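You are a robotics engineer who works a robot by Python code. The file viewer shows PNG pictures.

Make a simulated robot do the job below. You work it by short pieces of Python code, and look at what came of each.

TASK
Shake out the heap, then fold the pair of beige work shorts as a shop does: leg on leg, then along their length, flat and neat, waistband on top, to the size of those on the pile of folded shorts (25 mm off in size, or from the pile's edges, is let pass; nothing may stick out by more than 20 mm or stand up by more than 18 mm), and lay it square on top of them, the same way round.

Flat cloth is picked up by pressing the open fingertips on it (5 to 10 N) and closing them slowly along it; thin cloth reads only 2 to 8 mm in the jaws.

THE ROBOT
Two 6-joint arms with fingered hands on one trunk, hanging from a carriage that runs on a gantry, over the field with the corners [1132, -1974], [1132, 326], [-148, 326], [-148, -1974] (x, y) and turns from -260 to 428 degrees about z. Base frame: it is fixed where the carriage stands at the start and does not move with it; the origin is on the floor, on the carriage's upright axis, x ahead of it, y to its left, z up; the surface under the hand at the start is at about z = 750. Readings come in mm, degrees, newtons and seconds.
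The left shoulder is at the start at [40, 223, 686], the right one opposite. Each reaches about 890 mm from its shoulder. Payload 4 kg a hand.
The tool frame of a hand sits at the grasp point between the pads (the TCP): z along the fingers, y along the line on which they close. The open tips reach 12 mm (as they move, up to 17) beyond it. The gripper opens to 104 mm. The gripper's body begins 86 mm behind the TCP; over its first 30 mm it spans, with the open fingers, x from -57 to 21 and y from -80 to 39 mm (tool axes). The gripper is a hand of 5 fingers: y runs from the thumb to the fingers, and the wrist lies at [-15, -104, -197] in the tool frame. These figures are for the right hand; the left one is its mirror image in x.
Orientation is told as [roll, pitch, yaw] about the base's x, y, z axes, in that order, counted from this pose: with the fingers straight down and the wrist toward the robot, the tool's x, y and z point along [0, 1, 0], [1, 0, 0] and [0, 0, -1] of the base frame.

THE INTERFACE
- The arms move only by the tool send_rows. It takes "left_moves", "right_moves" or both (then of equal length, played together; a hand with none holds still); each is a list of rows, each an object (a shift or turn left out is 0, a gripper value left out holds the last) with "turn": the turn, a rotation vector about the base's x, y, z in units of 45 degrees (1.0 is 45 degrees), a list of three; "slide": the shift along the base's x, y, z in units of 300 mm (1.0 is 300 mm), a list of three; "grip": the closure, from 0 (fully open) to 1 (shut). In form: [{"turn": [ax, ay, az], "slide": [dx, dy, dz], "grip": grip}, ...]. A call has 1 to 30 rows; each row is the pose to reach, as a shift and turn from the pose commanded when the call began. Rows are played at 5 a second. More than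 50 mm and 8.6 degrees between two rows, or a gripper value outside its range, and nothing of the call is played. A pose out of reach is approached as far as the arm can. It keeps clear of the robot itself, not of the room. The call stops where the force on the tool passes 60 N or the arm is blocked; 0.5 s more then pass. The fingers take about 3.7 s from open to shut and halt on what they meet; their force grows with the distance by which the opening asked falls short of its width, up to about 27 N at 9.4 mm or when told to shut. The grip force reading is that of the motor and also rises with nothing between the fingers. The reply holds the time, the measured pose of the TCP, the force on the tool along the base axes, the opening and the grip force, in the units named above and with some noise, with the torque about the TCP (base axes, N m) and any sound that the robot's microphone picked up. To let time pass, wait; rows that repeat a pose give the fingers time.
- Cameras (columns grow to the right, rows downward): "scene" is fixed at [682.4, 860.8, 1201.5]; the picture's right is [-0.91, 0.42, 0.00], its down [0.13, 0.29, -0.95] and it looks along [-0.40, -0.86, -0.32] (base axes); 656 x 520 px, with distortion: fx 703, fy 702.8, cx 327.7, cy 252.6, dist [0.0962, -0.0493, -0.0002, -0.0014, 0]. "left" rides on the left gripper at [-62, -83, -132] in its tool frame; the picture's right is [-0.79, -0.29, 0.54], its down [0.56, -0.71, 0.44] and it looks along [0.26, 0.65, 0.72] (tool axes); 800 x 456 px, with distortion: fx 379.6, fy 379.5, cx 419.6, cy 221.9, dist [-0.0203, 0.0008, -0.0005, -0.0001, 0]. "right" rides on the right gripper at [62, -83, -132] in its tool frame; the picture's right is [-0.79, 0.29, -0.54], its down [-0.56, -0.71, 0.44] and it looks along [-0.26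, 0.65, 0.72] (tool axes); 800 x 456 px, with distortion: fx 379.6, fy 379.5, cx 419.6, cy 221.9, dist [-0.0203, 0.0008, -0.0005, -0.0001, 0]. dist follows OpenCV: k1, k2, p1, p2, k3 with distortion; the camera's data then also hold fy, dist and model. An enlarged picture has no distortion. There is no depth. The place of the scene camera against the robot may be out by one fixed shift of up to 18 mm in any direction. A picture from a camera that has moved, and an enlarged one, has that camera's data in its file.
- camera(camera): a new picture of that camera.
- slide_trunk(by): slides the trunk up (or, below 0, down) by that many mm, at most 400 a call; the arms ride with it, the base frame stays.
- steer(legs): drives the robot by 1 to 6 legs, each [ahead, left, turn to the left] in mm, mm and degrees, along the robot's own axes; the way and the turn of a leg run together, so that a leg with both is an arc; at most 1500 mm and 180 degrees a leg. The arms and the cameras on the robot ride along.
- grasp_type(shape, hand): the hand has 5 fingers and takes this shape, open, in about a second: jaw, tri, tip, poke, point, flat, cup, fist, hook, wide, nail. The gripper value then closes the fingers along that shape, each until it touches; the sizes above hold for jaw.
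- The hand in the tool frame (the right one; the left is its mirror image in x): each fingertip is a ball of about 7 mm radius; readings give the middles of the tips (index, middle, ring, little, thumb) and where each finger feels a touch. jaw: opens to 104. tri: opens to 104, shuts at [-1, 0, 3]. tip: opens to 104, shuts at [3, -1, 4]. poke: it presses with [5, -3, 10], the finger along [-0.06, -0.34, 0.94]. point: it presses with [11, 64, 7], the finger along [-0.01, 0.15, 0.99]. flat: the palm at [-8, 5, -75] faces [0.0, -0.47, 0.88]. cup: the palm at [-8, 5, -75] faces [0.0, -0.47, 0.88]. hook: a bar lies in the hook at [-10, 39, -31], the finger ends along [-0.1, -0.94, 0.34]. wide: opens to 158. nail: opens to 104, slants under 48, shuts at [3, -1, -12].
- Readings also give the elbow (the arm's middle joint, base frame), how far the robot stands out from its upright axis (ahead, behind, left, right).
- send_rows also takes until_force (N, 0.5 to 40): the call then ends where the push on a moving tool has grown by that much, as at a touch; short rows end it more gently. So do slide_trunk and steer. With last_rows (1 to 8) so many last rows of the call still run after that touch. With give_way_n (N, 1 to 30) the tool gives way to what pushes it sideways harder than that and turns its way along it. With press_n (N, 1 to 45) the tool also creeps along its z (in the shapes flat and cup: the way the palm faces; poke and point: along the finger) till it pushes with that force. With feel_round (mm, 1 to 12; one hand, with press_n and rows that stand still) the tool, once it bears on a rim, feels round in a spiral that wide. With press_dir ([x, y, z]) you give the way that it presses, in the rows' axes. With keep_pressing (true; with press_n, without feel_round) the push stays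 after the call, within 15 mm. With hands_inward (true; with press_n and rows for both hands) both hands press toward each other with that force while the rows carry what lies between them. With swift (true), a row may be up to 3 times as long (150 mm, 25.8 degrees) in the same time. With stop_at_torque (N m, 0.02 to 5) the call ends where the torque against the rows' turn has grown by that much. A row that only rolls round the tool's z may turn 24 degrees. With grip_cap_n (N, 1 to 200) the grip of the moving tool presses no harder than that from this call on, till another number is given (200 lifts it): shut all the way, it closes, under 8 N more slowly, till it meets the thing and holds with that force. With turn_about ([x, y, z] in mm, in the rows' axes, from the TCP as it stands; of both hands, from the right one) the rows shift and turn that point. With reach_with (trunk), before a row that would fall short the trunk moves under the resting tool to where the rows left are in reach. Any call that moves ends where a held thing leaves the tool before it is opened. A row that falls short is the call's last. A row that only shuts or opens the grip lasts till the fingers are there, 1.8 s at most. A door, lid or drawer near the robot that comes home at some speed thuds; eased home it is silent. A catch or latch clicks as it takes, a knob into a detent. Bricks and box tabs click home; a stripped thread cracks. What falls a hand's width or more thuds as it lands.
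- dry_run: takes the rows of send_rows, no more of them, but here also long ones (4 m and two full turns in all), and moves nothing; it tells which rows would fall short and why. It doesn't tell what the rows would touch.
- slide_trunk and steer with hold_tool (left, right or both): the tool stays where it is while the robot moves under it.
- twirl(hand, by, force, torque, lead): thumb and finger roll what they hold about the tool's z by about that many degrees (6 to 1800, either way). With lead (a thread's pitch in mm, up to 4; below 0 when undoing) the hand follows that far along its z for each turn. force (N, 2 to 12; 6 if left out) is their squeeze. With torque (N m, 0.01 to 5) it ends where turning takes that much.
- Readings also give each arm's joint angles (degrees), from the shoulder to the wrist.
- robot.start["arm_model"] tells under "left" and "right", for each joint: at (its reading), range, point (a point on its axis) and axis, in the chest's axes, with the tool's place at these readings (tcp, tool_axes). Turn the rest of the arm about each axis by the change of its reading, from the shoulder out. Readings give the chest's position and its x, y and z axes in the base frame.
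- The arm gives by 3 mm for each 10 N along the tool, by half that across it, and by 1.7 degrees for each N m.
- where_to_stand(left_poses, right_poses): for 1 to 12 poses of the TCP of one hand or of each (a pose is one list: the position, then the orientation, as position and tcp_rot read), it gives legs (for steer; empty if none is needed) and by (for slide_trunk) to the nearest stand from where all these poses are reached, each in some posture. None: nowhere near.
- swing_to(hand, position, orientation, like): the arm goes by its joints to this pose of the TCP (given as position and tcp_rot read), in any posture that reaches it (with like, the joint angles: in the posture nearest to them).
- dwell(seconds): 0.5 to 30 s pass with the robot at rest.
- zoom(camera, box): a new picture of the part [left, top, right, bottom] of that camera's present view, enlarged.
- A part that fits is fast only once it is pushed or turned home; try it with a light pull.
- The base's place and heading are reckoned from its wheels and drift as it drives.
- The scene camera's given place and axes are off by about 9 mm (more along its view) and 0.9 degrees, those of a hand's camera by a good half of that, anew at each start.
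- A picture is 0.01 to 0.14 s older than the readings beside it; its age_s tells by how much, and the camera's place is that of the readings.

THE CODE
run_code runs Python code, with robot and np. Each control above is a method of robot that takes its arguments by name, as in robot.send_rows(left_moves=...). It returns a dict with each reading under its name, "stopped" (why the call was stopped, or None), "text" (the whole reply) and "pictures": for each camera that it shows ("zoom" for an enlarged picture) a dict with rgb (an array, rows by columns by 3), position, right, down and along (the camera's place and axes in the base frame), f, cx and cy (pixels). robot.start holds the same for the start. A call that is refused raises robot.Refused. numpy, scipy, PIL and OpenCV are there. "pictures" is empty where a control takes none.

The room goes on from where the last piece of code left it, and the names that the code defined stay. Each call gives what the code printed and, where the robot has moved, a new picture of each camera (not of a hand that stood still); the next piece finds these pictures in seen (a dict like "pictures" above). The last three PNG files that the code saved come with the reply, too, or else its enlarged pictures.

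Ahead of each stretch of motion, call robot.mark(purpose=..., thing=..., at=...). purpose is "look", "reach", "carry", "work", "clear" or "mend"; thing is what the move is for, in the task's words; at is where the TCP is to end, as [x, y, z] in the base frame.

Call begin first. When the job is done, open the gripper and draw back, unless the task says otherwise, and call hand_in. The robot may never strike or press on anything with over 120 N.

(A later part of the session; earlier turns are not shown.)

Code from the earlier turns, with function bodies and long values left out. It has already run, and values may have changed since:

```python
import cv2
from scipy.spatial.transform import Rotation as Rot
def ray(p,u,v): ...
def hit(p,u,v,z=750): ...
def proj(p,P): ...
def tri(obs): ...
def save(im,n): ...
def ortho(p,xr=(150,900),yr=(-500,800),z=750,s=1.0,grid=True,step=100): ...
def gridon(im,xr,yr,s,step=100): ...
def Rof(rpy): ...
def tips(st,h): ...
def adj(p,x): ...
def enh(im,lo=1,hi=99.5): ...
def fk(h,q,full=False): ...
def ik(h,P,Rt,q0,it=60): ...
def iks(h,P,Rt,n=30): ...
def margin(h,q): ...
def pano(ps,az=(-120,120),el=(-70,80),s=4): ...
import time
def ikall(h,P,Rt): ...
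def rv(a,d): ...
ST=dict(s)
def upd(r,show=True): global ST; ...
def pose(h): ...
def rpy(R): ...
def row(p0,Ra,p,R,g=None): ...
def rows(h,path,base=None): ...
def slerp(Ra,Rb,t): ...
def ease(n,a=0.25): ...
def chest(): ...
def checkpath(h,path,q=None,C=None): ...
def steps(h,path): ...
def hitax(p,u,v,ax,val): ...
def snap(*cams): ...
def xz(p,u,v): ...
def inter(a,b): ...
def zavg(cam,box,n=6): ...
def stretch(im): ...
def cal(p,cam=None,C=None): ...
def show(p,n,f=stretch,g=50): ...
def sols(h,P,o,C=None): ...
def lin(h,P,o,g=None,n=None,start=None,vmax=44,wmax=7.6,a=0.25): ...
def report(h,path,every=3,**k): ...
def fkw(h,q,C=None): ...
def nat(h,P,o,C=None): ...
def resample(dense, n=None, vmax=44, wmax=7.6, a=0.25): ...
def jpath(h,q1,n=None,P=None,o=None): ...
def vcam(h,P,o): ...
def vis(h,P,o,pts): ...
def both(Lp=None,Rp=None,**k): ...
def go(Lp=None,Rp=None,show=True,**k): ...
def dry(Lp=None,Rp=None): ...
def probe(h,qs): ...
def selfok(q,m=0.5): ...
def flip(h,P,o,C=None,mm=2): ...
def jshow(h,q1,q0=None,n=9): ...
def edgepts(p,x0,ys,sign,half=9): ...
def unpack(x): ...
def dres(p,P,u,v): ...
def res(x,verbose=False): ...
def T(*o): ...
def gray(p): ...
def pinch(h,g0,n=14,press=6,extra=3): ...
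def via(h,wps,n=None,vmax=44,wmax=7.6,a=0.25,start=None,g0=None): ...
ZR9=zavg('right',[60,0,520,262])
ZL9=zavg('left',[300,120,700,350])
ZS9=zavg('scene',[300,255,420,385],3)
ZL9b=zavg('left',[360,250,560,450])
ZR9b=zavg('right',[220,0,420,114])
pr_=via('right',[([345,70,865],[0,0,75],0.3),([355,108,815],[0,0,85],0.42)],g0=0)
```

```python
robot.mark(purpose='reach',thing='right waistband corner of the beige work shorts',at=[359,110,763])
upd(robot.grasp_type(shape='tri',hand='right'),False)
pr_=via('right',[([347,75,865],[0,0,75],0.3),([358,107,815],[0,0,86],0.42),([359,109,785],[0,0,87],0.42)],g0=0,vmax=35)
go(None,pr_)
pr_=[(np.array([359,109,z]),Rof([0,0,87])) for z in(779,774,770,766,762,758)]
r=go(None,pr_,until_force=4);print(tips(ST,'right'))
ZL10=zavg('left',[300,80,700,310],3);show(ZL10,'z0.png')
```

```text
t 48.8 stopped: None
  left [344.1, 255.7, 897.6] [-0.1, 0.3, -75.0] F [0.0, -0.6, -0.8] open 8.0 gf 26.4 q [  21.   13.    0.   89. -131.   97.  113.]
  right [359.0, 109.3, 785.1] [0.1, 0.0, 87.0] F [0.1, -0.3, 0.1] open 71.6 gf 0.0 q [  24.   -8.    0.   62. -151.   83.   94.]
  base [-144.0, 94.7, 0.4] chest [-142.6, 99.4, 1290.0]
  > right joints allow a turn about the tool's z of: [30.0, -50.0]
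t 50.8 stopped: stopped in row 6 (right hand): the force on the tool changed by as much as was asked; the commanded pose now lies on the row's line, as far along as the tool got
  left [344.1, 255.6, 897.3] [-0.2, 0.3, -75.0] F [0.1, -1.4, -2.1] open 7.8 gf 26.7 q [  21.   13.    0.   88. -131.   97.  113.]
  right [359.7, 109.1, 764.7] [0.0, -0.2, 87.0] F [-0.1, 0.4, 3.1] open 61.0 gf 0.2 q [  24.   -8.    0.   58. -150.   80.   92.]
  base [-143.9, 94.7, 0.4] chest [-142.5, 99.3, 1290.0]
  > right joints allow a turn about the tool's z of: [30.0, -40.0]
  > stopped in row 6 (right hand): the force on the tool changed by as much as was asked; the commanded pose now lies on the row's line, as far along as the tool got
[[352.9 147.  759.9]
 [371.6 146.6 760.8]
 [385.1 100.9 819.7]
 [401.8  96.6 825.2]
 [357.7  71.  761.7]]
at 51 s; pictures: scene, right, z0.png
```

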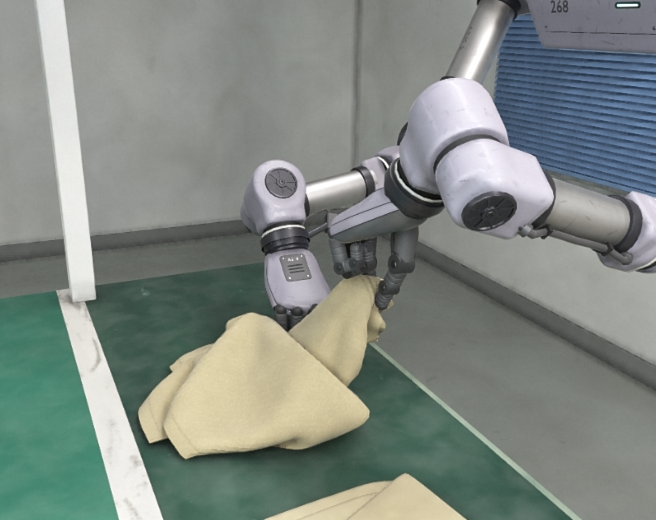

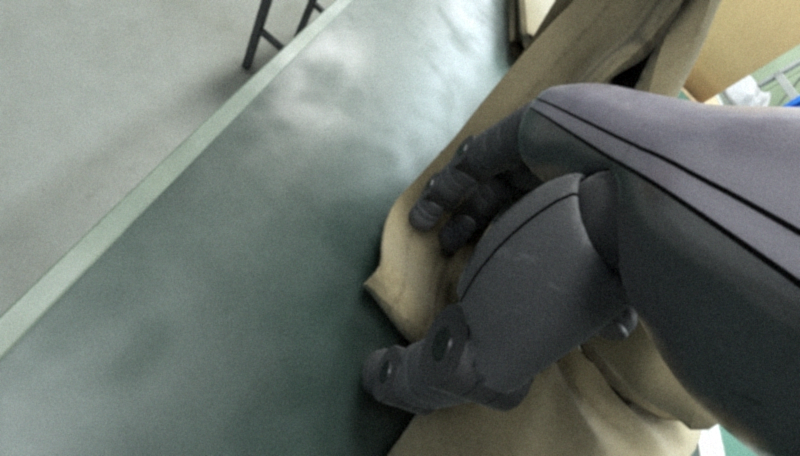

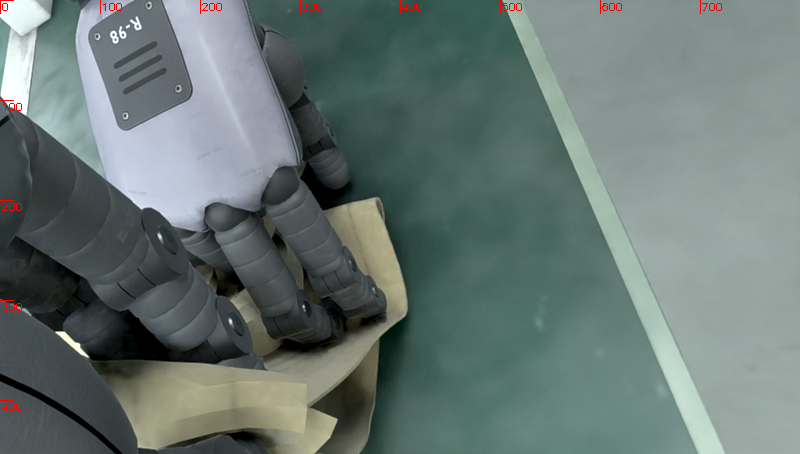

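```python
A10=snap()
print(T((ZL10,380,199),(A10['right'],365,286)),T((ZL10,328,209),(A10['right'],412,340)))
```

```text
([339.0, 98.0, 762.0], [1.7, 1.7]) ([366.0, 89.0, 759.0], [2.4, 2.4])
at 51 s; pictures: none, as the robot has not moved
```

```python
robot.mark(purpose='work',thing='right waistband corner of the beige work shorts',at=[359,116,763])
go(lin('left',[344,252,865],[0,0,-75],vmax=20),show=False)
n=10
rr=[{'grip':float(g),'slide':[0,float(7*t/300),0]} for g,t in zip(np.linspace(0.42,1,n+1)[1:],np.linspace(0,1,n+1)[1:])];rr+=[rr[-1]]
upd(robot.send_rows(right_moves=rr,press_n=7));print(ST['right_fingertips'])
ZL10=zavg('left',[300,80,700,310],3);show(ZL10,'z0.png')
```

```text
t 57.1 stopped: None
  left [344.3, 251.7, 864.9] [0.2, 0.0, -75.0] F [-0.3, -0.1, -0.3] open 7.8 gf 27.1 q [  19.   12.    0.   85. -132.   93.  109.]
  right [360.1, 115.7, 763.2] [0.0, -0.2, 86.9] F [-1.2, -0.4, 8.9] open 7.2 gf 27.0 q [  25.   -9.    0.   57. -150.   79.   92.]
  base [-143.9, 94.7, 0.4] chest [-142.4, 99.4, 1290.0]
  > right joints allow a turn about the tool's z of: [30.0, -40.0]
[[5.9, 11.7, 4.2], [-9.7, 8.7, 2.4], [-27.1, -4.4, -65.5], [-42.7, -7.0, -70.0], [0.4, -4.9, -1.2]]
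at 57 s; pictures: scene, right, left, z0.png
```

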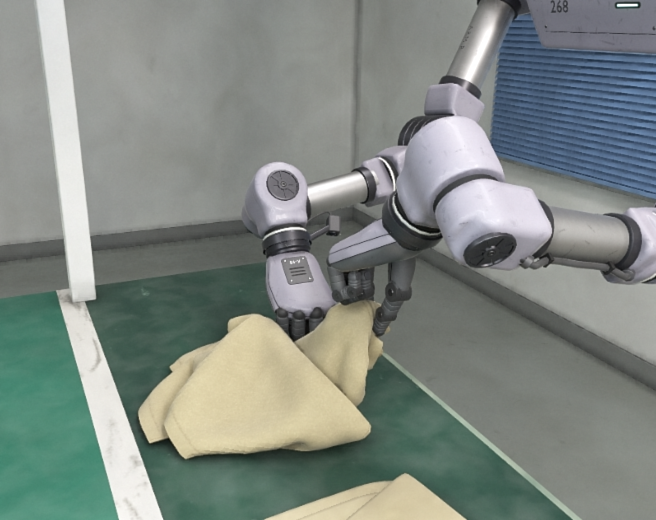

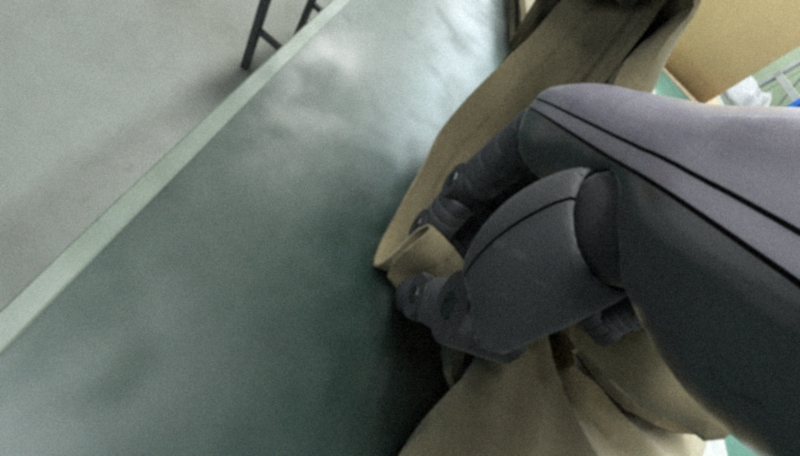

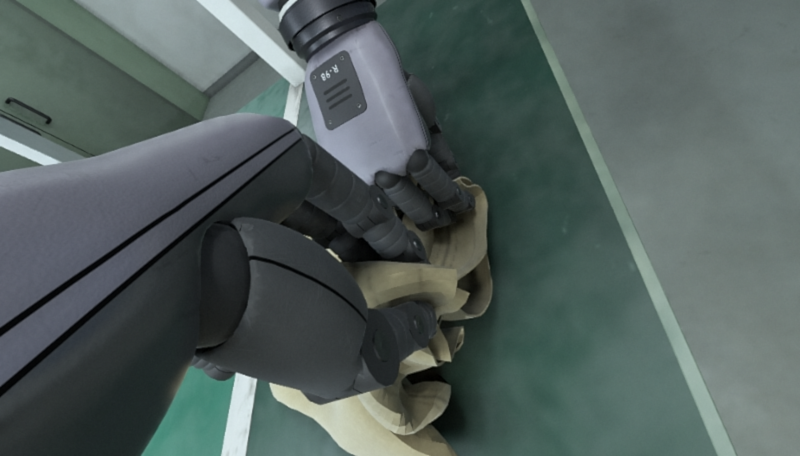

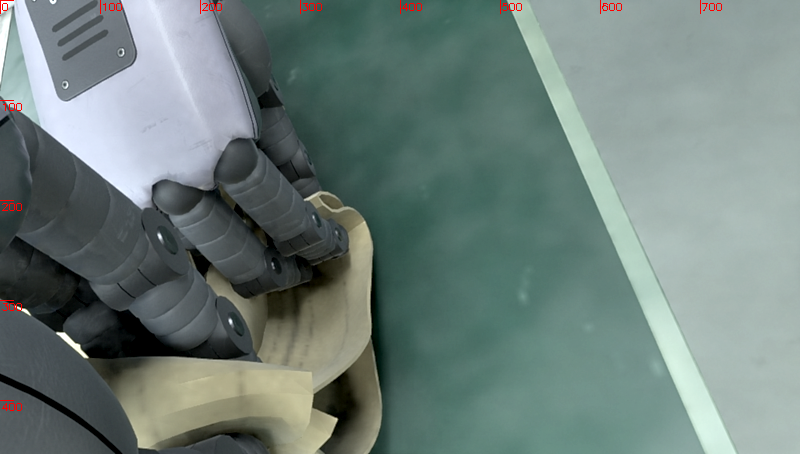

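```python
RHr=np.array([[0,0,1],[1,0,0],[0,1,0]],float).T;RHl=np.array([[0,0,-1],[1,0,0],[0,-1,0]],float).T
Rr0=Rof([0,0,87]);Rl0=Rof([0,0,-80])
def sync(wl,wr,vmax=44,wmax=7.6,a=0.25,n=None,sl=None,sr=None,gl=None,gr=None):
    """both hands through paired waypoints on one clock"""
    from scipy.interpolate import PchipInterpolator
    D=[]
    for h,w,st_,g0 in(('left',wl,sl,gl),('right',wr,sr,gr)):
        p,R=st_ or pose(h)
        D.append(([p]+[np.array(x[0],float) for x in w],[R]+[Rof(x[1]) if len(np.shape(x[1]))==1 else x[1] for x in w],([w[0][2] if g0 is None else g0]+[x[2] for x in w]) if len(w[0])>2 else None))
    seg=[max(max(np.linalg.norm(P[i+1]-P[i])/vmax,np.degrees(Rot.from_matrix(R[i+1]@R[i].T).magnitude())/wmax,.05) for P,R,G in D) for i in range(len(wl))]
    d=np.r_[0,np.cumsum(seg)];F=[PchipInterpolator(d,np.array(P)) for P,R,G in D]
    def at(t):
        i=min(np.searchsorted(d,t,side='right')-1,len(d)-2);u=(t-d[i])/(d[i+1]-d[i])
        return [(f(t),slerp(R[i],R[i+1],u))+((G[i]+(G[i+1]-G[i])*u,) if G else ()) for f,(P,R,G) in zip(F,D)]
    ts=np.linspace(0,d[-1],200);W=[at(t) for t in ts]
    ds=[max(max(np.linalg.norm(x[0]-y[0])/vmax,np.degrees(Rot.from_matrix(x[1]@y[1].T).magnitude())/wmax,1e-6) for x,y in zip(A_,B_)) for A_,B_ in zip(W,W[1:])]
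    S=np.r_[0,np.cumsum(ds)]
    if n is None:
        n=1
        while np.diff(np.r_[0,ease(n,a)]).max()*S[-1]>1:n+=1
    O=[at(min(np.interp(e*S[-1],S,ts),d[-1])) for e in ease(n,a)]
    return [o[0] for o in O],[o[1] for o in O]
def fr(t):return slerp(Rr0,RHr,t)
def fl(t):return slerp(Rl0,RHl,t)
wl=[([345,235,900],fl(0.05)),([345,205,1050],fl(0.4)),([340,195,1250],fl(0.75)),([335,195,1420],fl(0.9))]
wr=[([352,75,870],fr(0.05)),([345,30,1050],fr(0.4)),([340,15,1250],fr(0.75)),([335,15,1420],fr(0.9))]
pl_,pr_=sync(wl,wr)
for h,p in(('left',pl_),('right',pr_)):
    cp=report(h,p);print(np.array([q for q,e,m in cp])[::3].round(0))
print([int(np.linalg.norm(a[0]-b[0])) for a,b in zip(pl_,pr_)])
dry(pl_,pr_)
```

```text
left 22 rows; max err 376.1, min margin 0 end q [ 57.  23.   0. 101. -98.  77. 172.]
[[  19.   12.    0.   85. -132.   93.  109.]
 [  21.   11.    0.   85. -130.   97.  111.]
 [  25.   13.    0.   84. -118.   98.  128.]
 [  28.   15.    0.   87. -105.   95.  152.]
 [  30.   18.    0.   94.  -95.   87.  172.]
 [  35.   21.    0.  102.  -92.   77.  172.]
 [  49.   23.    0.  103.  -95.   76.  172.]
 [  57.   23.    0.  101.  -98.   77.  172.]]
right 22 rows; max err 376.9, min margin 0 end q [ 57.  22.   0. 101. -99.  77. 172.]
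[[  24.   -8.    0.   60. -150.   81.   93.]
 [  24.   -5.    0.   73. -145.   93.  102.]
 [  27.    2.    0.   81. -126.  100.  124.]
 [  29.    9.    0.   85. -108.   97.  149.]
 [  30.   15.    0.   93.  -96.   88.  172.]
 [  35.   20.    0.  102.  -92.   77.  172.]
 [  49.   22.    0.  103.  -96.   76.  172.]
 [  57.   22.    0.  101.  -99.   77.  172.]]
[168, 165, 162, 162, 163, 166, 168, 171, 173, 174, 175, 177, 178, 179, 179, 179, 180, 180, 180, 180, 180, 180]
left hand would fall short: row 13, 14, 15, 16, 17, 18, 19, 20, 21, 22 (row 13: joint 6 at its end (1 is at the shoulder); short by 21.0 mm and 4.0 degrees; another posture of the arm reaches the last pose; with reach_with the robot looks for a place from which the rows are in reach)
right hand would fall short: row 13, 14, 15, 16, 17, 18, 19, 20, 21, 22 (row 13: joint 6 at its end (1 is at the shoulder); short by 11.0 mm and 2.0 degrees; another posture of the arm reaches the last pose; with reach_with the robot looks for a place from which the rows are in reach)
at 57 s; pictures: scene
```

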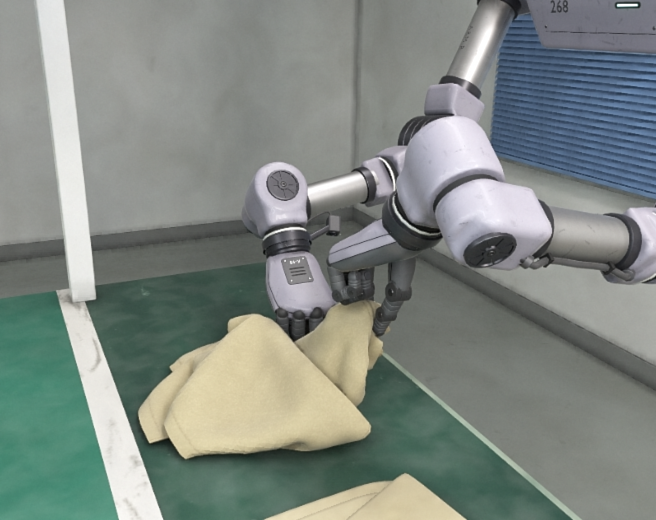

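```python
def Ror(al,be,ga=0): return rv([0,0,1],ga)@rv([0,1,0],be)@rv([1,0,0],al)@Rof([0,0,90])
def mir(R): return np.diag([1,-1,1.])@R@np.diag([-1,1,1.])
c,Rc=chest()
for cz in(1290,1385):
  for z in(1100,1400):
    print('chest',cz,'z',z,'rows alpha, cols beta -30..60')
    for al in(20,35,50,65,80):
        out=[]
        for be in(-30,-15,0,15,30,45,60):
            q=flip('right',[340,10,z],Ror(al,be),(np.array([c[0],c[1],cz]),Rc),mm=0)
            out.append('   .      ' if q is None else '%4d,%4d '%(q[5],q[6]))
        print(al,''.join(out))
```

```text
chest 1290 z 1100 rows alpha, cols beta -30..60
20   94, 104  102, 114  109, 123  114, 131    .         .         .      
35   88,  94   94, 107   99, 118  103, 129  106, 139  108, 149  110, 159 
50   89,  83   90,  97   92, 110   93, 124   94, 136   95, 149   95, 162 
65   95,  74   92,  88   89, 102   86, 116   83, 131   81, 146   80, 161 
80  103,  67   96,  80   89,  94   82, 108   75, 124   68, 140   64, 158 
chest 1290 z 1400 rows alpha, cols beta -30..60
20  113, 131    .         .         .         .         .         .      
35  101, 127  104, 138  107, 148  109, 159  110, 170    .       110,-166 
50   91, 121   92, 134   93, 146   94, 159    .         .        95,-160 
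65   86, 112   83, 127   80, 141   79, 157    .        77,-171   78,-155 
80   83, 104   76, 118   70, 134   64, 151   61, 170   60,-169   61,-148 
chest 1385 z 1100 rows alpha, cols beta -30..60
20   86,  90   95, 101  103, 110  109, 118  113, 125    .         .      
35   85,  78   91,  92   96, 104  100, 115  104, 124  107, 134  109, 143 
50   90,  67   91,  82   93,  95   94, 108   95, 121   96, 133   97, 146 
65   99,  58   97,  72   94,  87   91, 101   88, 115   85, 130   83, 145 
80  111,  50  105,  65   98,  79   90,  94   83, 108   75, 124   69, 141 
chest 1385 z 1400 rows alpha, cols beta -30..60
20  108, 127  114, 135    .         .         .         .         .      
35   97, 121  101, 132  105, 142  107, 153  109, 163    .         .      
50   89, 112   91, 125   92, 138   93, 151   94, 164    .        94,-169 
65   87, 102   84, 116   81, 131   79, 146   78, 161    .        77,-167 
80   88,  94   81, 108   74, 122   67, 138   63, 156    .        59,-163
at 57 s; pictures: none, as the robot has not moved
```

```python
wl=[([345,238,900],mir(Ror(5,0,-12))),([345,205,1050],mir(Ror(35,8,-8))),([342,193,1230],mir(Ror(55,12,-5))),([340,190,1400],mir(Ror(60,12,-5)))]
wr=[([352,78,870],Ror(5,0,-3)),([345,32,1050],Ror(35,8,-5)),([342,16,1230],Ror(55,12,-5)),([340,12,1400],Ror(60,12,-5))]
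pl_,pr_=sync(wl,wr,vmax=38)
for h,p in(('left',pl_),('right',pr_)):cp=report(h,p)
print([int(np.linalg.norm(a[0]-b[0])) for a,b in zip(pl_,pr_)])
if dry(pl_,pr_):
    robot.mark(purpose='carry',thing='beige work shorts',at=[340,12,1400])
    go(pl_,pr_)
    A11=snap()
```

```text
left 21 rows; max err 0.0, min margin 14 end q [ 56.  14.   0.  89. -77.  81. 158.]
right 21 rows; max err 0.0, min margin 14 end q [ 56.  14.   0.  90. -78.  81. 158.]
[168, 165, 162, 161, 163, 165, 168, 170, 171, 173, 174, 175, 176, 176, 177, 177, 177, 177, 177, 177, 178]
every row is in reach
t 61.9 stopped: None
  left [339.6, 190.2, 1399.8] [-23.0, -57.9, -65.4] F [0.0, 0.5, -1.3] open 6.5 gf 27.5 q [ 56.  14.   0.  89. -77.  81. 158.]
  right [339.1, 12.4, 1396.6] [22.5, -57.8, 65.6] F [0.2, 0.0, -1.0] open 2.3 gf 26.8 q [ 56.  14.   0.  90. -78.  81. 158.]
  base [-144.0, 94.7, 0.4] chest [-142.7, 99.4, 1290.0]
  > left joints allow a turn about the tool's z of: [60.0, -10.0]
  > right joints allow a turn about the tool's z of: [10.0, -60.0]
at 62 s; pictures: scene, right, left
```

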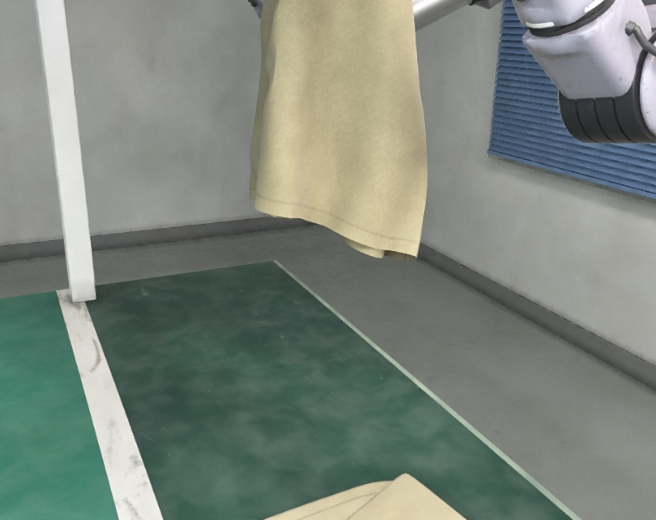

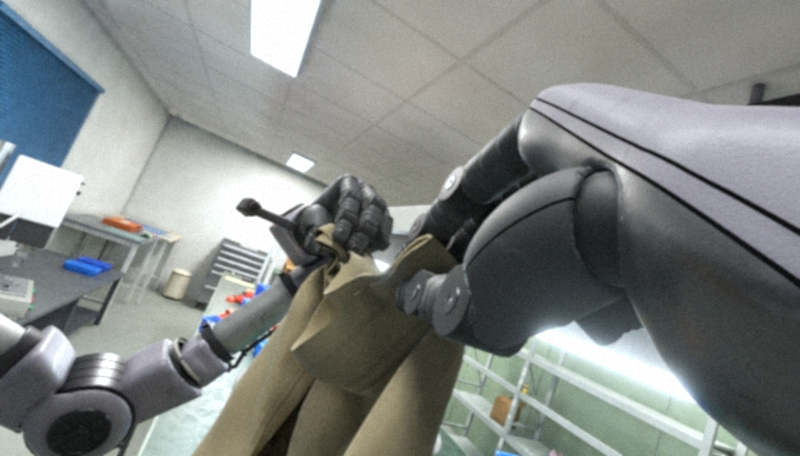

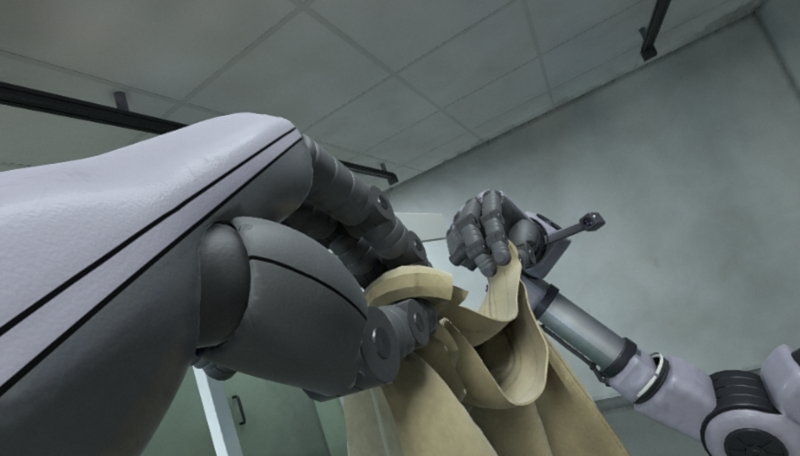

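```python
ZR11=zavg('right',[220,170,520,456]);show(ZR11,'z0.png')
ZL11=zavg('left',[340,200,640,456]);show(ZL11,'z1.png')
ZS11=zavg('scene',[180,0,520,280],3);show(ZS11,'z2.png')
```

```text
at 69 s; pictures: z0.png, z1.png, z2.png
```

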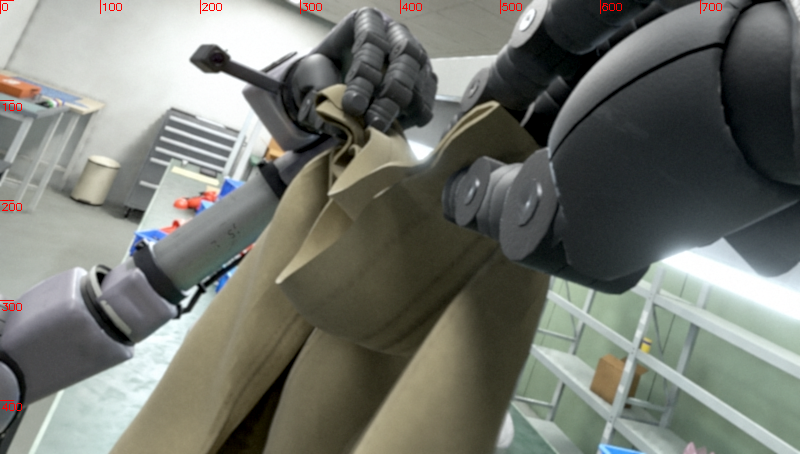

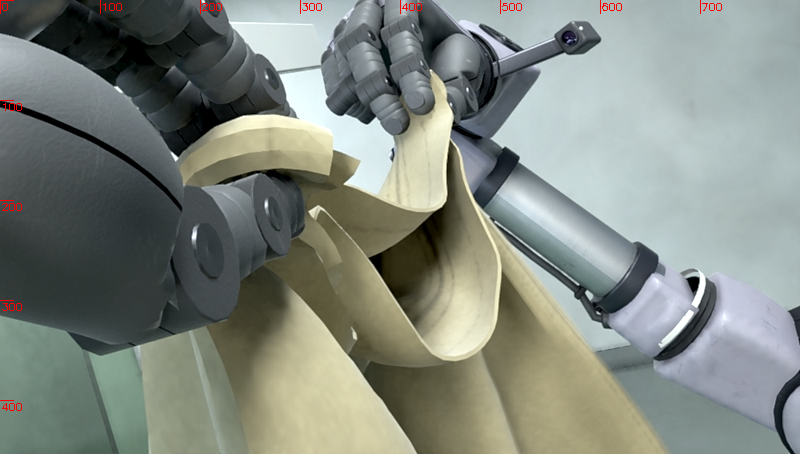

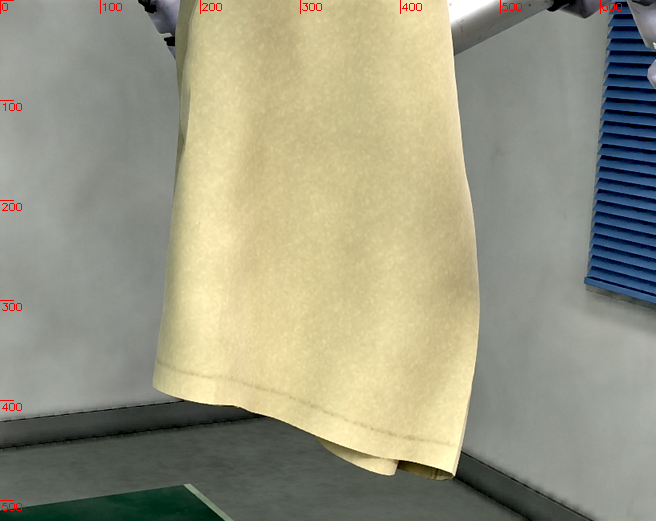

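```python
Rl1=mir(Ror(70,15,-5))
p1=via('left',[([338,172,1320],mir(Ror(65,13,-5))),([335,118,1245],Rl1)],vmax=30)
p1=[w+(1.0,) for w in p1]+[(p1[-1][0],Rl1,0.45)]
p2=via('left',[([330,170,1245],Rl1,0.3),([315,255,1150],mir(Ror(65,20,-15)),0.1)],start=(p1[-1][0],Rl1),g0=0.45,vmax=35)
report('left',p1+p2)
if dry(p1+p2):
    robot.mark(purpose='mend',thing='left waistband corner of the beige work shorts',at=[315,255,1150])
    r=go(p1)
    print(r['stopped'])
    go(p2)
    A12=snap()
```

```text
left 15 rows; max err 0.0, min margin 16 end q [ 12.  26.   0.  99. -59.  64. 128.]
every row is in reach
t 70.9 stopped: None
  left [335.0, 117.8, 1245.3] [-38.3, -65.0, -49.3] F [0.2, 0.5, 0.4] open 57.4 gf 0.1 q [ 29.   1.   0.  97. -81.  73. 139.]
  right [339.0, 12.5, 1395.8] [22.5, -57.8, 65.5] F [0.2, -0.1, -2.5] open 1.3 gf 26.9 q [ 56.  14.   0.  90. -78.  81. 158.]
  base [-144.0, 94.7, 0.4] chest [-142.6, 99.4, 1290.0]
  > left joints allow a turn about the tool's z of: [70.0, -20.0]
None
t 72.8 stopped: None
  left [314.6, 255.7, 1149.7] [-41.0, -58.6, -38.6] F [0.1, 0.5, 0.3] open 92.7 gf 0.1 q [ 12.  26.   0.  99. -59.  64. 127.]
  right [338.9, 12.4, 1395.9] [22.6, -57.8, 65.5] F [0.3, -0.1, -2.6] open 1.3 gf 27.0 q [ 56.  14.   0.  90. -78.  81. 158.]
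  base [-144.0, 94.7, 0.4] chest [-142.8, 99.4, 1290.0]
  > left joints allow a turn about the tool's z of: [70.0, -30.0]
at 73 s; pictures: scene, left
```

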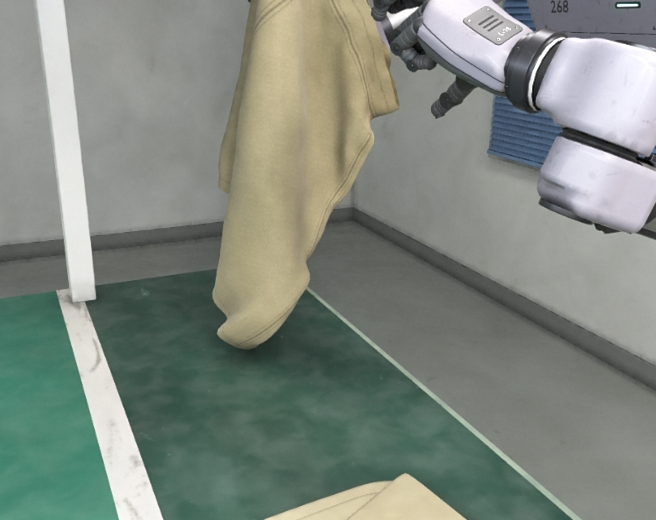

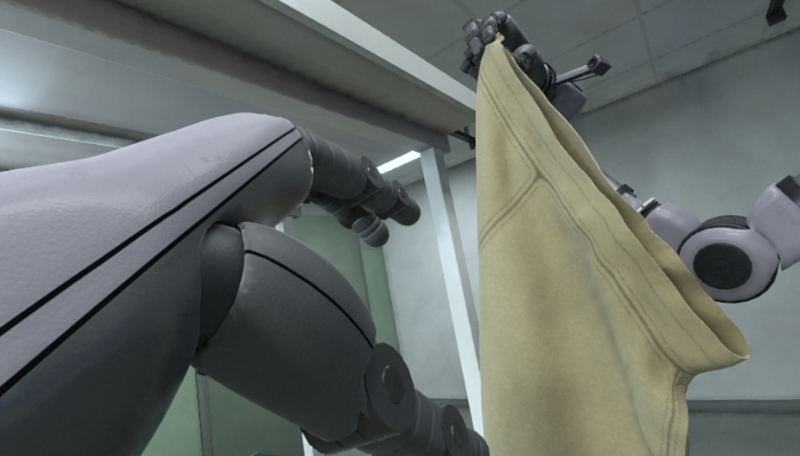

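```python
a=robot.camera(camera='scene')['pictures']['scene']['rgb'].astype(int);time.sleep(0.5)
b=robot.camera(camera='scene')['pictures']['scene']['rgb'].astype(int);print('moving px',(np.abs(cv2.blur((a-b).mean(2),(3,3)))>20).sum())
ZL12=zavg('left',[520,180,800,456],4);show(ZL12,'z0.png')
ZS12=zavg('scene',[270,0,470,170],3);show(ZS12,'z1.png')
ZR12=zavg('right',[220,170,520,456],4);show(ZR12,'z2.png')
```

```text
moving px 0
at 77 s; pictures: z0.png, z1.png, z2.png
```

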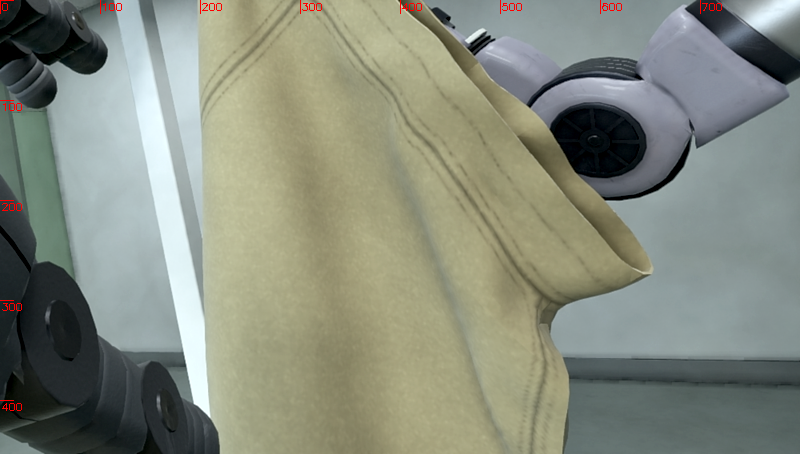

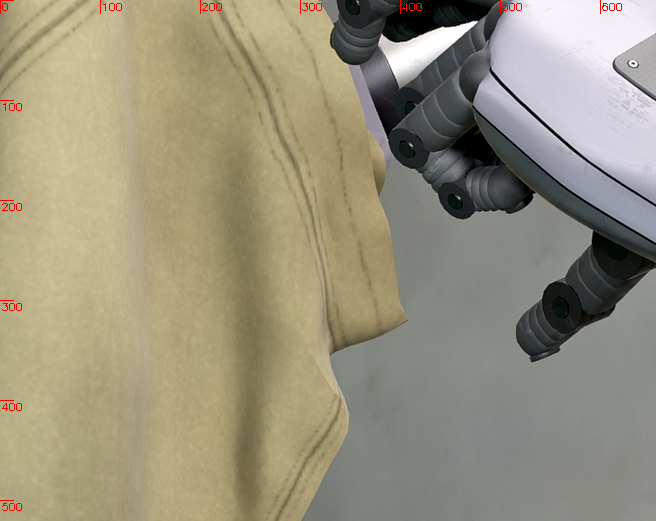

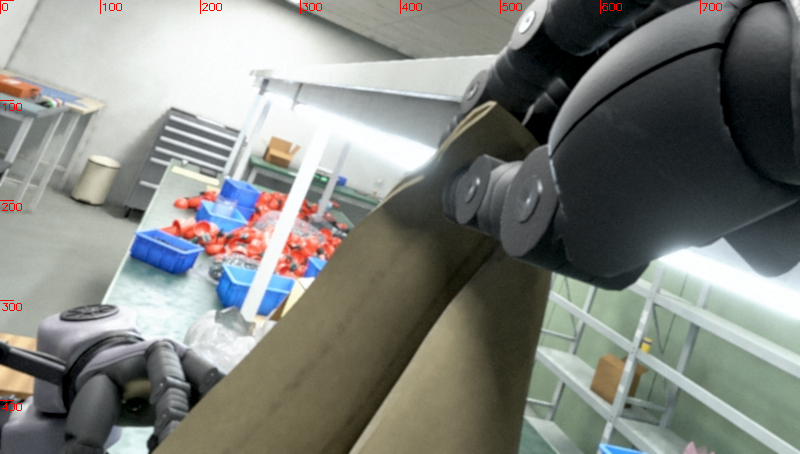

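```python
print('B',T((ZL12,652,271),(ZS12,406,321)));print('seam',T((ZL12,553,304),(ZS12,332,351)))
def curve_tri(pa,uv,pb,poly):
    poly=np.array(poly,float);d=np.concatenate([np.linspace(a,b,40) for a,b in zip(poly,poly[1:])]);best=None
    A_,B_=cal(pa),cal(pb)
    for u,v in d:
        X,e=tri([(A_,*uv),(B_,u,v)])
        if best is None or e[0]<best[1]:best=(X,e[0])
    return best[0].round(0).tolist(),float(best[1])
edge=[(406,321),(398,290),(394,240),(379,195),(368,130),(352,70)]
trip=[(332,351),(322,250),(305,185),(272,110),(245,50),(220,0)]
for uv in((620,258),(590,220),(545,165),(500,112)):print('edge',curve_tri(ZL12,uv,ZS12,edge))
for uv in((520,265),(480,205),(440,155),(398,105)):print('triple',curve_tri(ZL12,uv,ZS12,trip))
print(cal(ZL12)['position'])
```

```text
B ([199.0, 25.0, 1074.0], [0.3, 0.3])
seam ([238.0, 29.0, 1063.0], [0.1, 0.1])
edge ([209.0, 37.0, 1083.0], 0.1)
edge ([215.0, 41.0, 1101.0], 0.0)
edge ([225.0, 44.0, 1126.0], 0.1)
edge ([235.0, 50.0, 1153.0], 0.1)
triple ([246.0, 38.0, 1083.0], 0.1)
triple ([254.0, 44.0, 1112.0], 0.1)
triple ([265.0, 46.0, 1138.0], 0.2)
triple ([278.0, 42.0, 1166.0], 0.0)
[ 214.6  382.8 1158.3]
at 77 s; pictures: none, as the robot has not moved
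```

```python
wr=[([445,42,1345],Ror(52,5,-10)),([462,38,1210],Ror(45,0,-10)),([458,15,1095],Ror(35,0,-8))]
wl=[([320,262,1080],mir(Ror(50,15,-18))),([330,255,990],mir(Ror(25,8,-22))),([335,235,910],Rof([0,0,-62]))]
pl_,pr_=sync(wl,wr,vmax=30)
for h,p in(('left',pl_),('right',pr_)):cp=report(h,p)
c,Rc=chest()
print([ (Rc@fk('right',q,True)[2][5]+c).round(0).tolist() for q,e,m in cp[::3]])
if dry(pl_,pr_):
    robot.mark(purpose='mend',thing='left waistband corner of the beige work shorts',at=[458,15,1095])
    go(pl_,pr_)
    A13=snap()
```

```text
left 16 rows; max err 0.0, min margin 21 end q [  17.   11.    0.   98. -137.   94.  128.]
right 16 rows; max err 0.0, min margin 15 end q [  45.    9.    0.   63. -101.   92.  108.]
[[342.0, -209.0, 1402.0], [396.0, -189.0, 1399.0], [433.0, -176.0, 1357.0], [440.0, -175.0, 1287.0], [445.0, -178.0, 1227.0], [445.0, -184.0, 1197.0]]
every row is in reach
t 80.9 stopped: None
  left [335.2, 235.5, 910.0] [0.1, 0.3, -61.9] F [-0.6, 0.1, 0.2] open 92.9 gf 0.0 q [  17.   11.    0.   98. -137.   94.  128.]
  right [457.8, 15.0, 1095.4] [0.0, -34.8, 81.9] F [0.2, 0.2, -0.6] open 0.8 gf 27.2 q [  45.    9.    0.   63. -102.   92.  109.]
  base [-144.0, 94.7, 0.4] chest [-142.7, 99.5, 1290.0]
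  > left joints allow a turn about the tool's z of: [40.0, -40.0]
  > right joints allow a turn about the tool's z of: [50.0, -40.0]
at 81 s; pictures: scene, right, left
```

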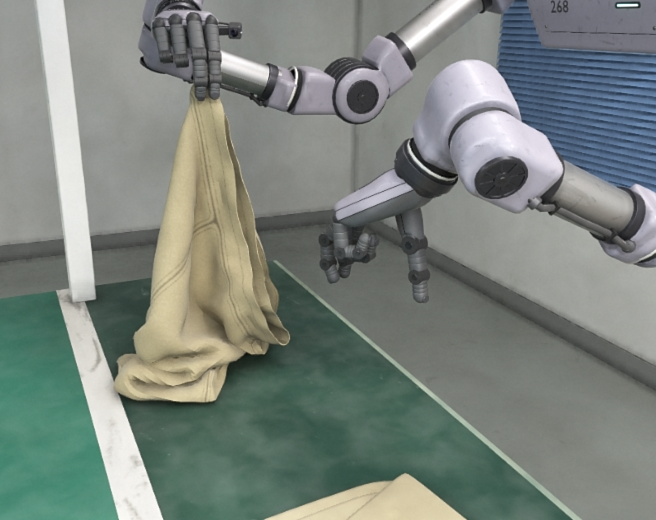

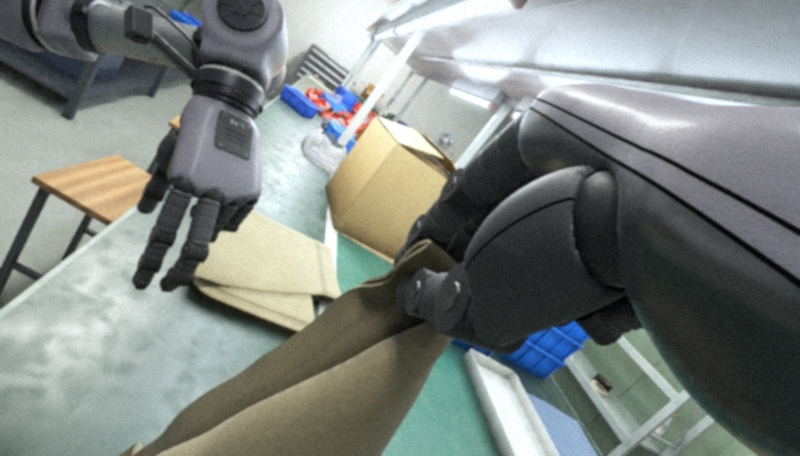

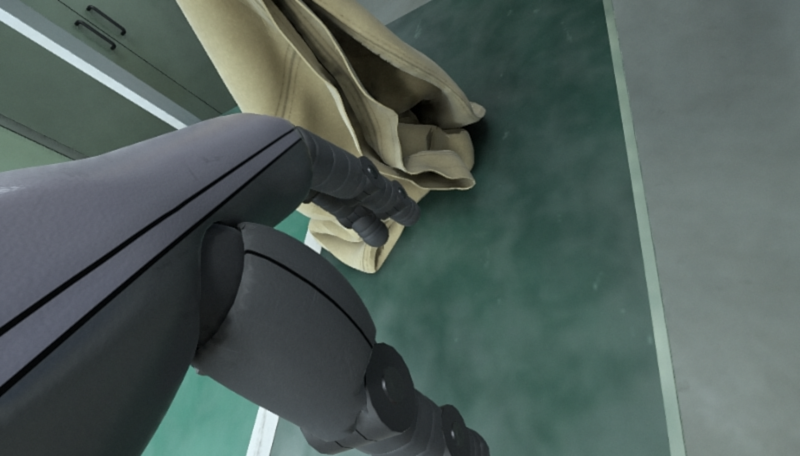

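```python
ZL13=zavg('left',[300,40,580,240],4);show(ZL13,'z0.png')
ZS13=zavg('scene',[180,250,330,380],3);show(ZS13,'z1.png')
ZR13=zavg('right',[160,190,400,350],8);show(ZR13,'z2.png')
print(T((A13['left'],473,183),(A13['scene'],288,342)))
```

```text
([382.0, 81.0, 776.0], [0.4, 0.4])
at 82 s; pictures: z0.png, z1.png, z2.png
```

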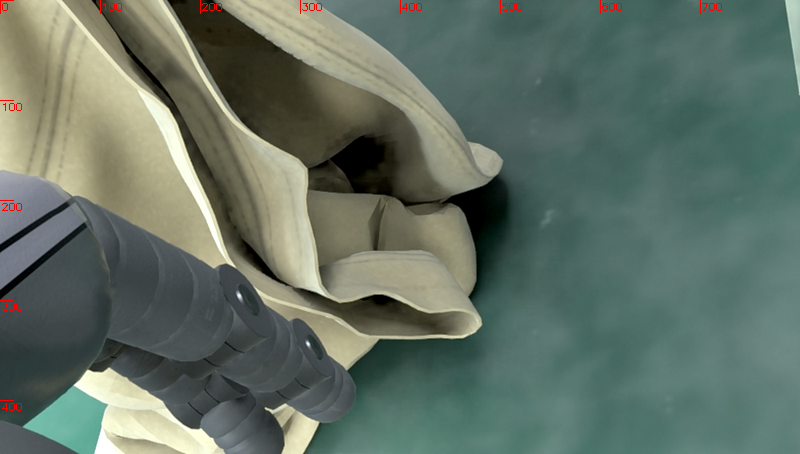

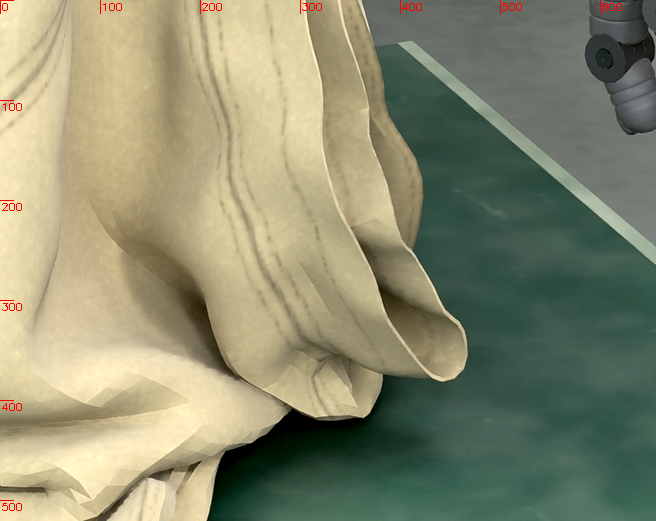

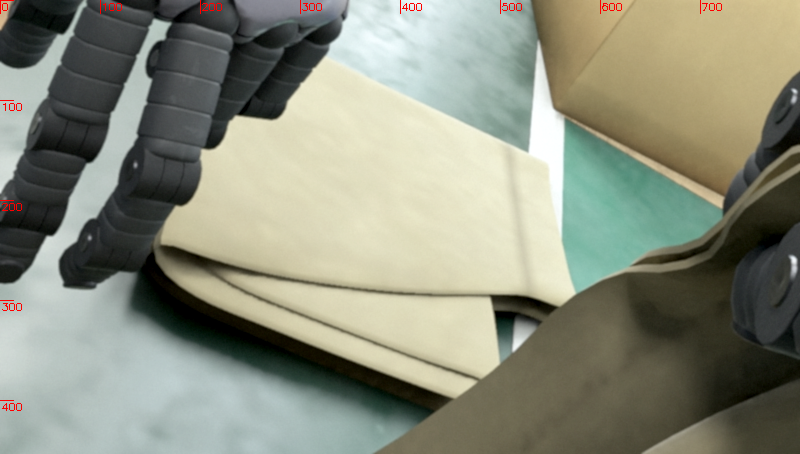

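```python
wr=[([445,-25,1035],Ror(32,0,-6)),([410,-135,930],Ror(25,0,-3))]
wl=[([342,210,900],Rof([0,0,-68])),([350,160,885],Rof([0,0,-80]))]
pl_,pr_=sync(wl,wr,vmax=30)
for h,p in(('left',pl_),('right',pr_)):cp=report(h,p)
for y in(70,50,30):print(y,flip('left',[380,y,762],[0,0,-90],mm=0))
if dry(pl_,pr_):
    robot.mark(purpose='mend',thing='left waistband corner of the beige work shorts',at=[410,-135,930])
    go(pl_,pr_)
    A14=snap()
    ZL14=zavg('left',[320,100,620,300],4);show(ZL14,'z0.png')
    ZS14=zavg('scene',[170,240,330,380],3);show(ZS14,'z1.png')
```

```text
left 10 rows; max err 0.0, min margin 17 end q [  22.   -1.    0.   85. -144.   98.  108.]
right 10 rows; max err 0.0, min margin 16 end q [  36.   23.    0.   49. -101.   99.   82.]
70 [  31.6   -9.9    0.    45.5 -150.6   76.    87.9]
50 [  32.7  -11.8    0.    43.  -151.9   74.1   88.5]
30 [  34.   -13.5    0.    40.  -153.    71.9   89.1]
every row is in reach
t 84.3 stopped: None
  left [350.4, 159.0, 885.5] [0.0, -0.1, -80.2] F [-0.2, 0.2, 0.3] open 92.9 gf 0.1 q [  22.   -1.    0.   85. -144.   98.  108.]
  right [410.7, -135.3, 929.9] [0.1, -24.8, 87.1] F [0.2, 0.2, -0.6] open 0.8 gf 27.1 q [  36.   23.    0.   49. -101.   99.   82.]
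  base [-143.9, 94.7, 0.4] chest [-142.5, 99.5, 1290.0]
  > left joints allow a turn about the tool's z of: [40.0, -40.0]
  > right joints allow a turn about the tool's z of: [70.0, -30.0]
at 84 s; pictures: scene, right, left, z0.png, z1.png
```

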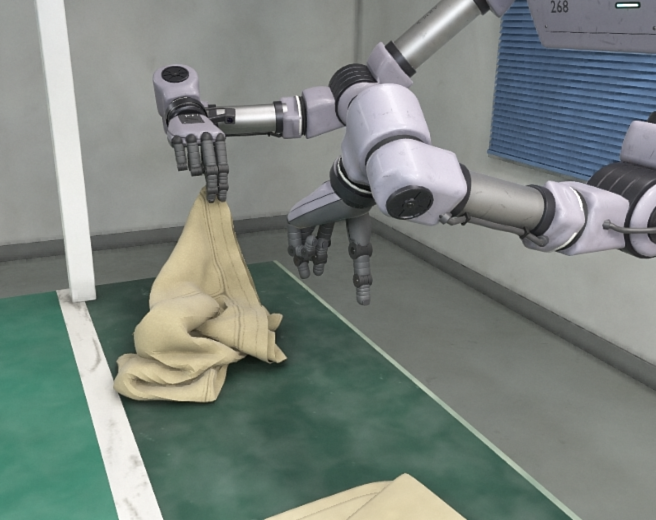

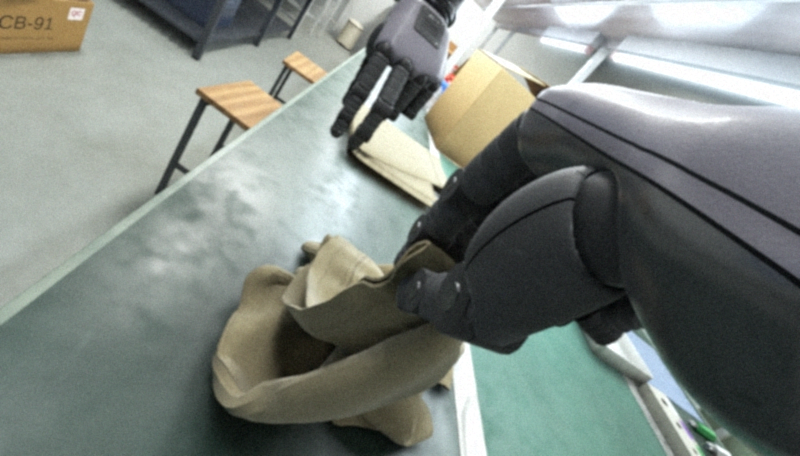

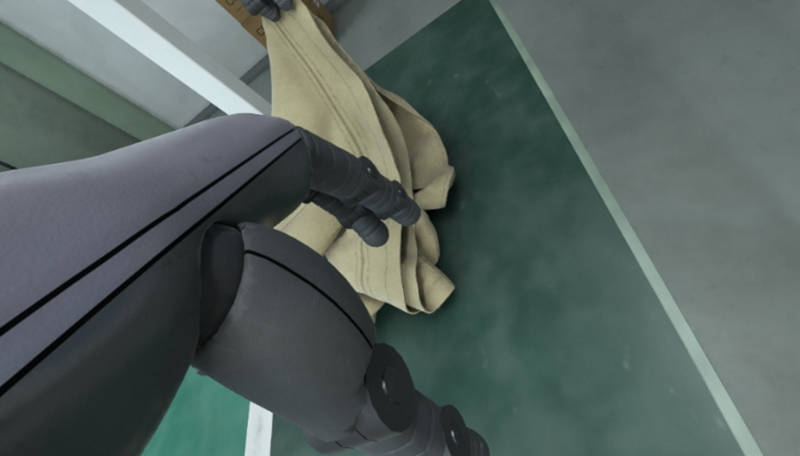

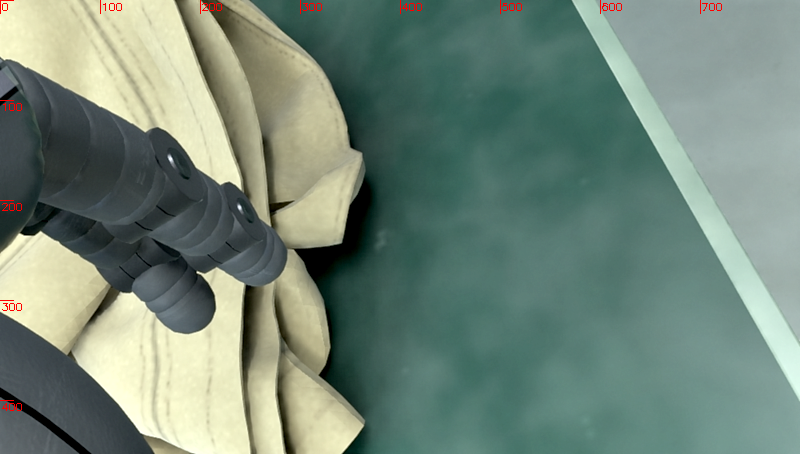

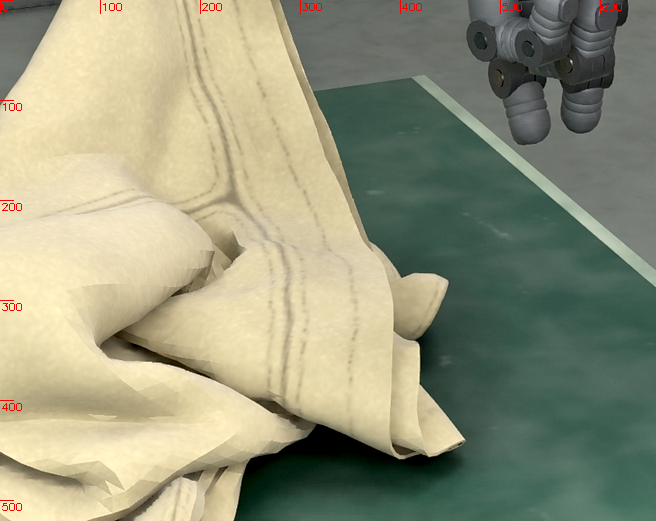

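```python
ZL14=zavg('left',[330,220,530,340],4);show(ZL14,'z0.png')
ZR14=zavg('right',[200,200,460,350],6);show(ZR14,'z1.png')
print(T((A14['left'],455,287),(ZS14,465,442)),T((A14['left'],411,315),(ZS14,398,458)),T((A14['left'],432,314),(ZS14,428,456)))
```

```text
([386.0, 88.0, 755.0], [1.1, 1.1]) ([420.0, 105.0, 767.0], [2.5, 2.5]) ([407.0, 106.0, 763.0], [1.0, 1.0])
at 84 s; pictures: z0.png, z1.png
```

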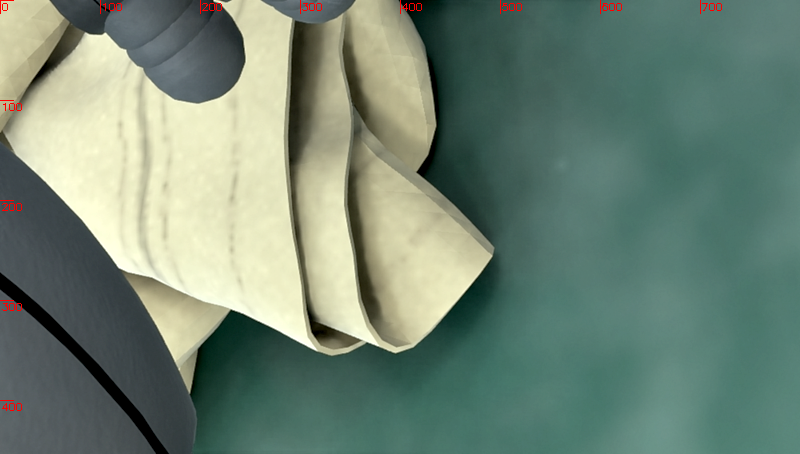

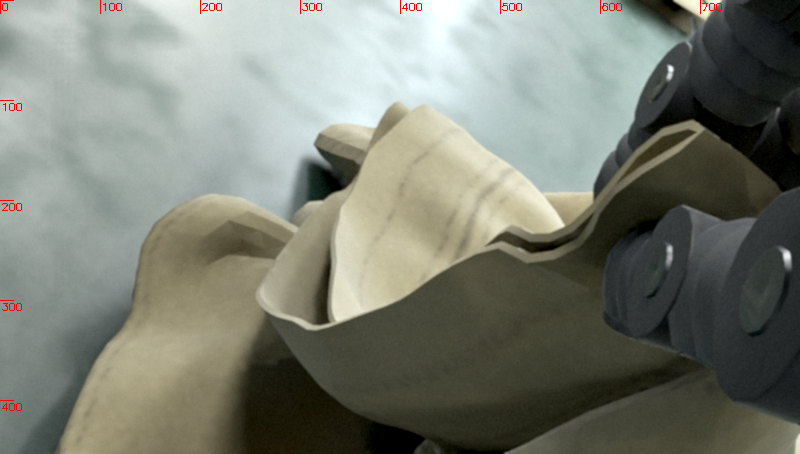

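```python
robot.mark(purpose='mend',thing='left waistband corner of the beige work shorts',at=[410,-225,930])
upd(robot.steer(legs=[[0,-90,0]]))
A15=snap()
ZS15=zavg('scene',[150,230,330,380],3);show(ZS15,'z1.png')
ZL15=zavg('left',[320,230,620,410],4);show(ZL15,'z0.png')
```

```text
t 85.8 stopped: None
  left [350.7, 67.8, 885.5] [0.0, -0.1, -80.1] F [-0.3, 0.1, 0.3] open 92.9 gf 0.0 q [  22.   -1.    0.   85. -144.   98.  108.]
  right [410.8, -226.4, 930.4] [0.1, -25.0, 87.1] F [0.1, 0.2, -0.7] open 0.8 gf 26.6 q [  36.   23.    0.   49. -101.   99.   82.]
  base [-144.0, 6.0, 0.2] chest [-142.2, 8.0, 1290.1]
at 86 s; pictures: scene, right, left, z1.png, z0.png
```

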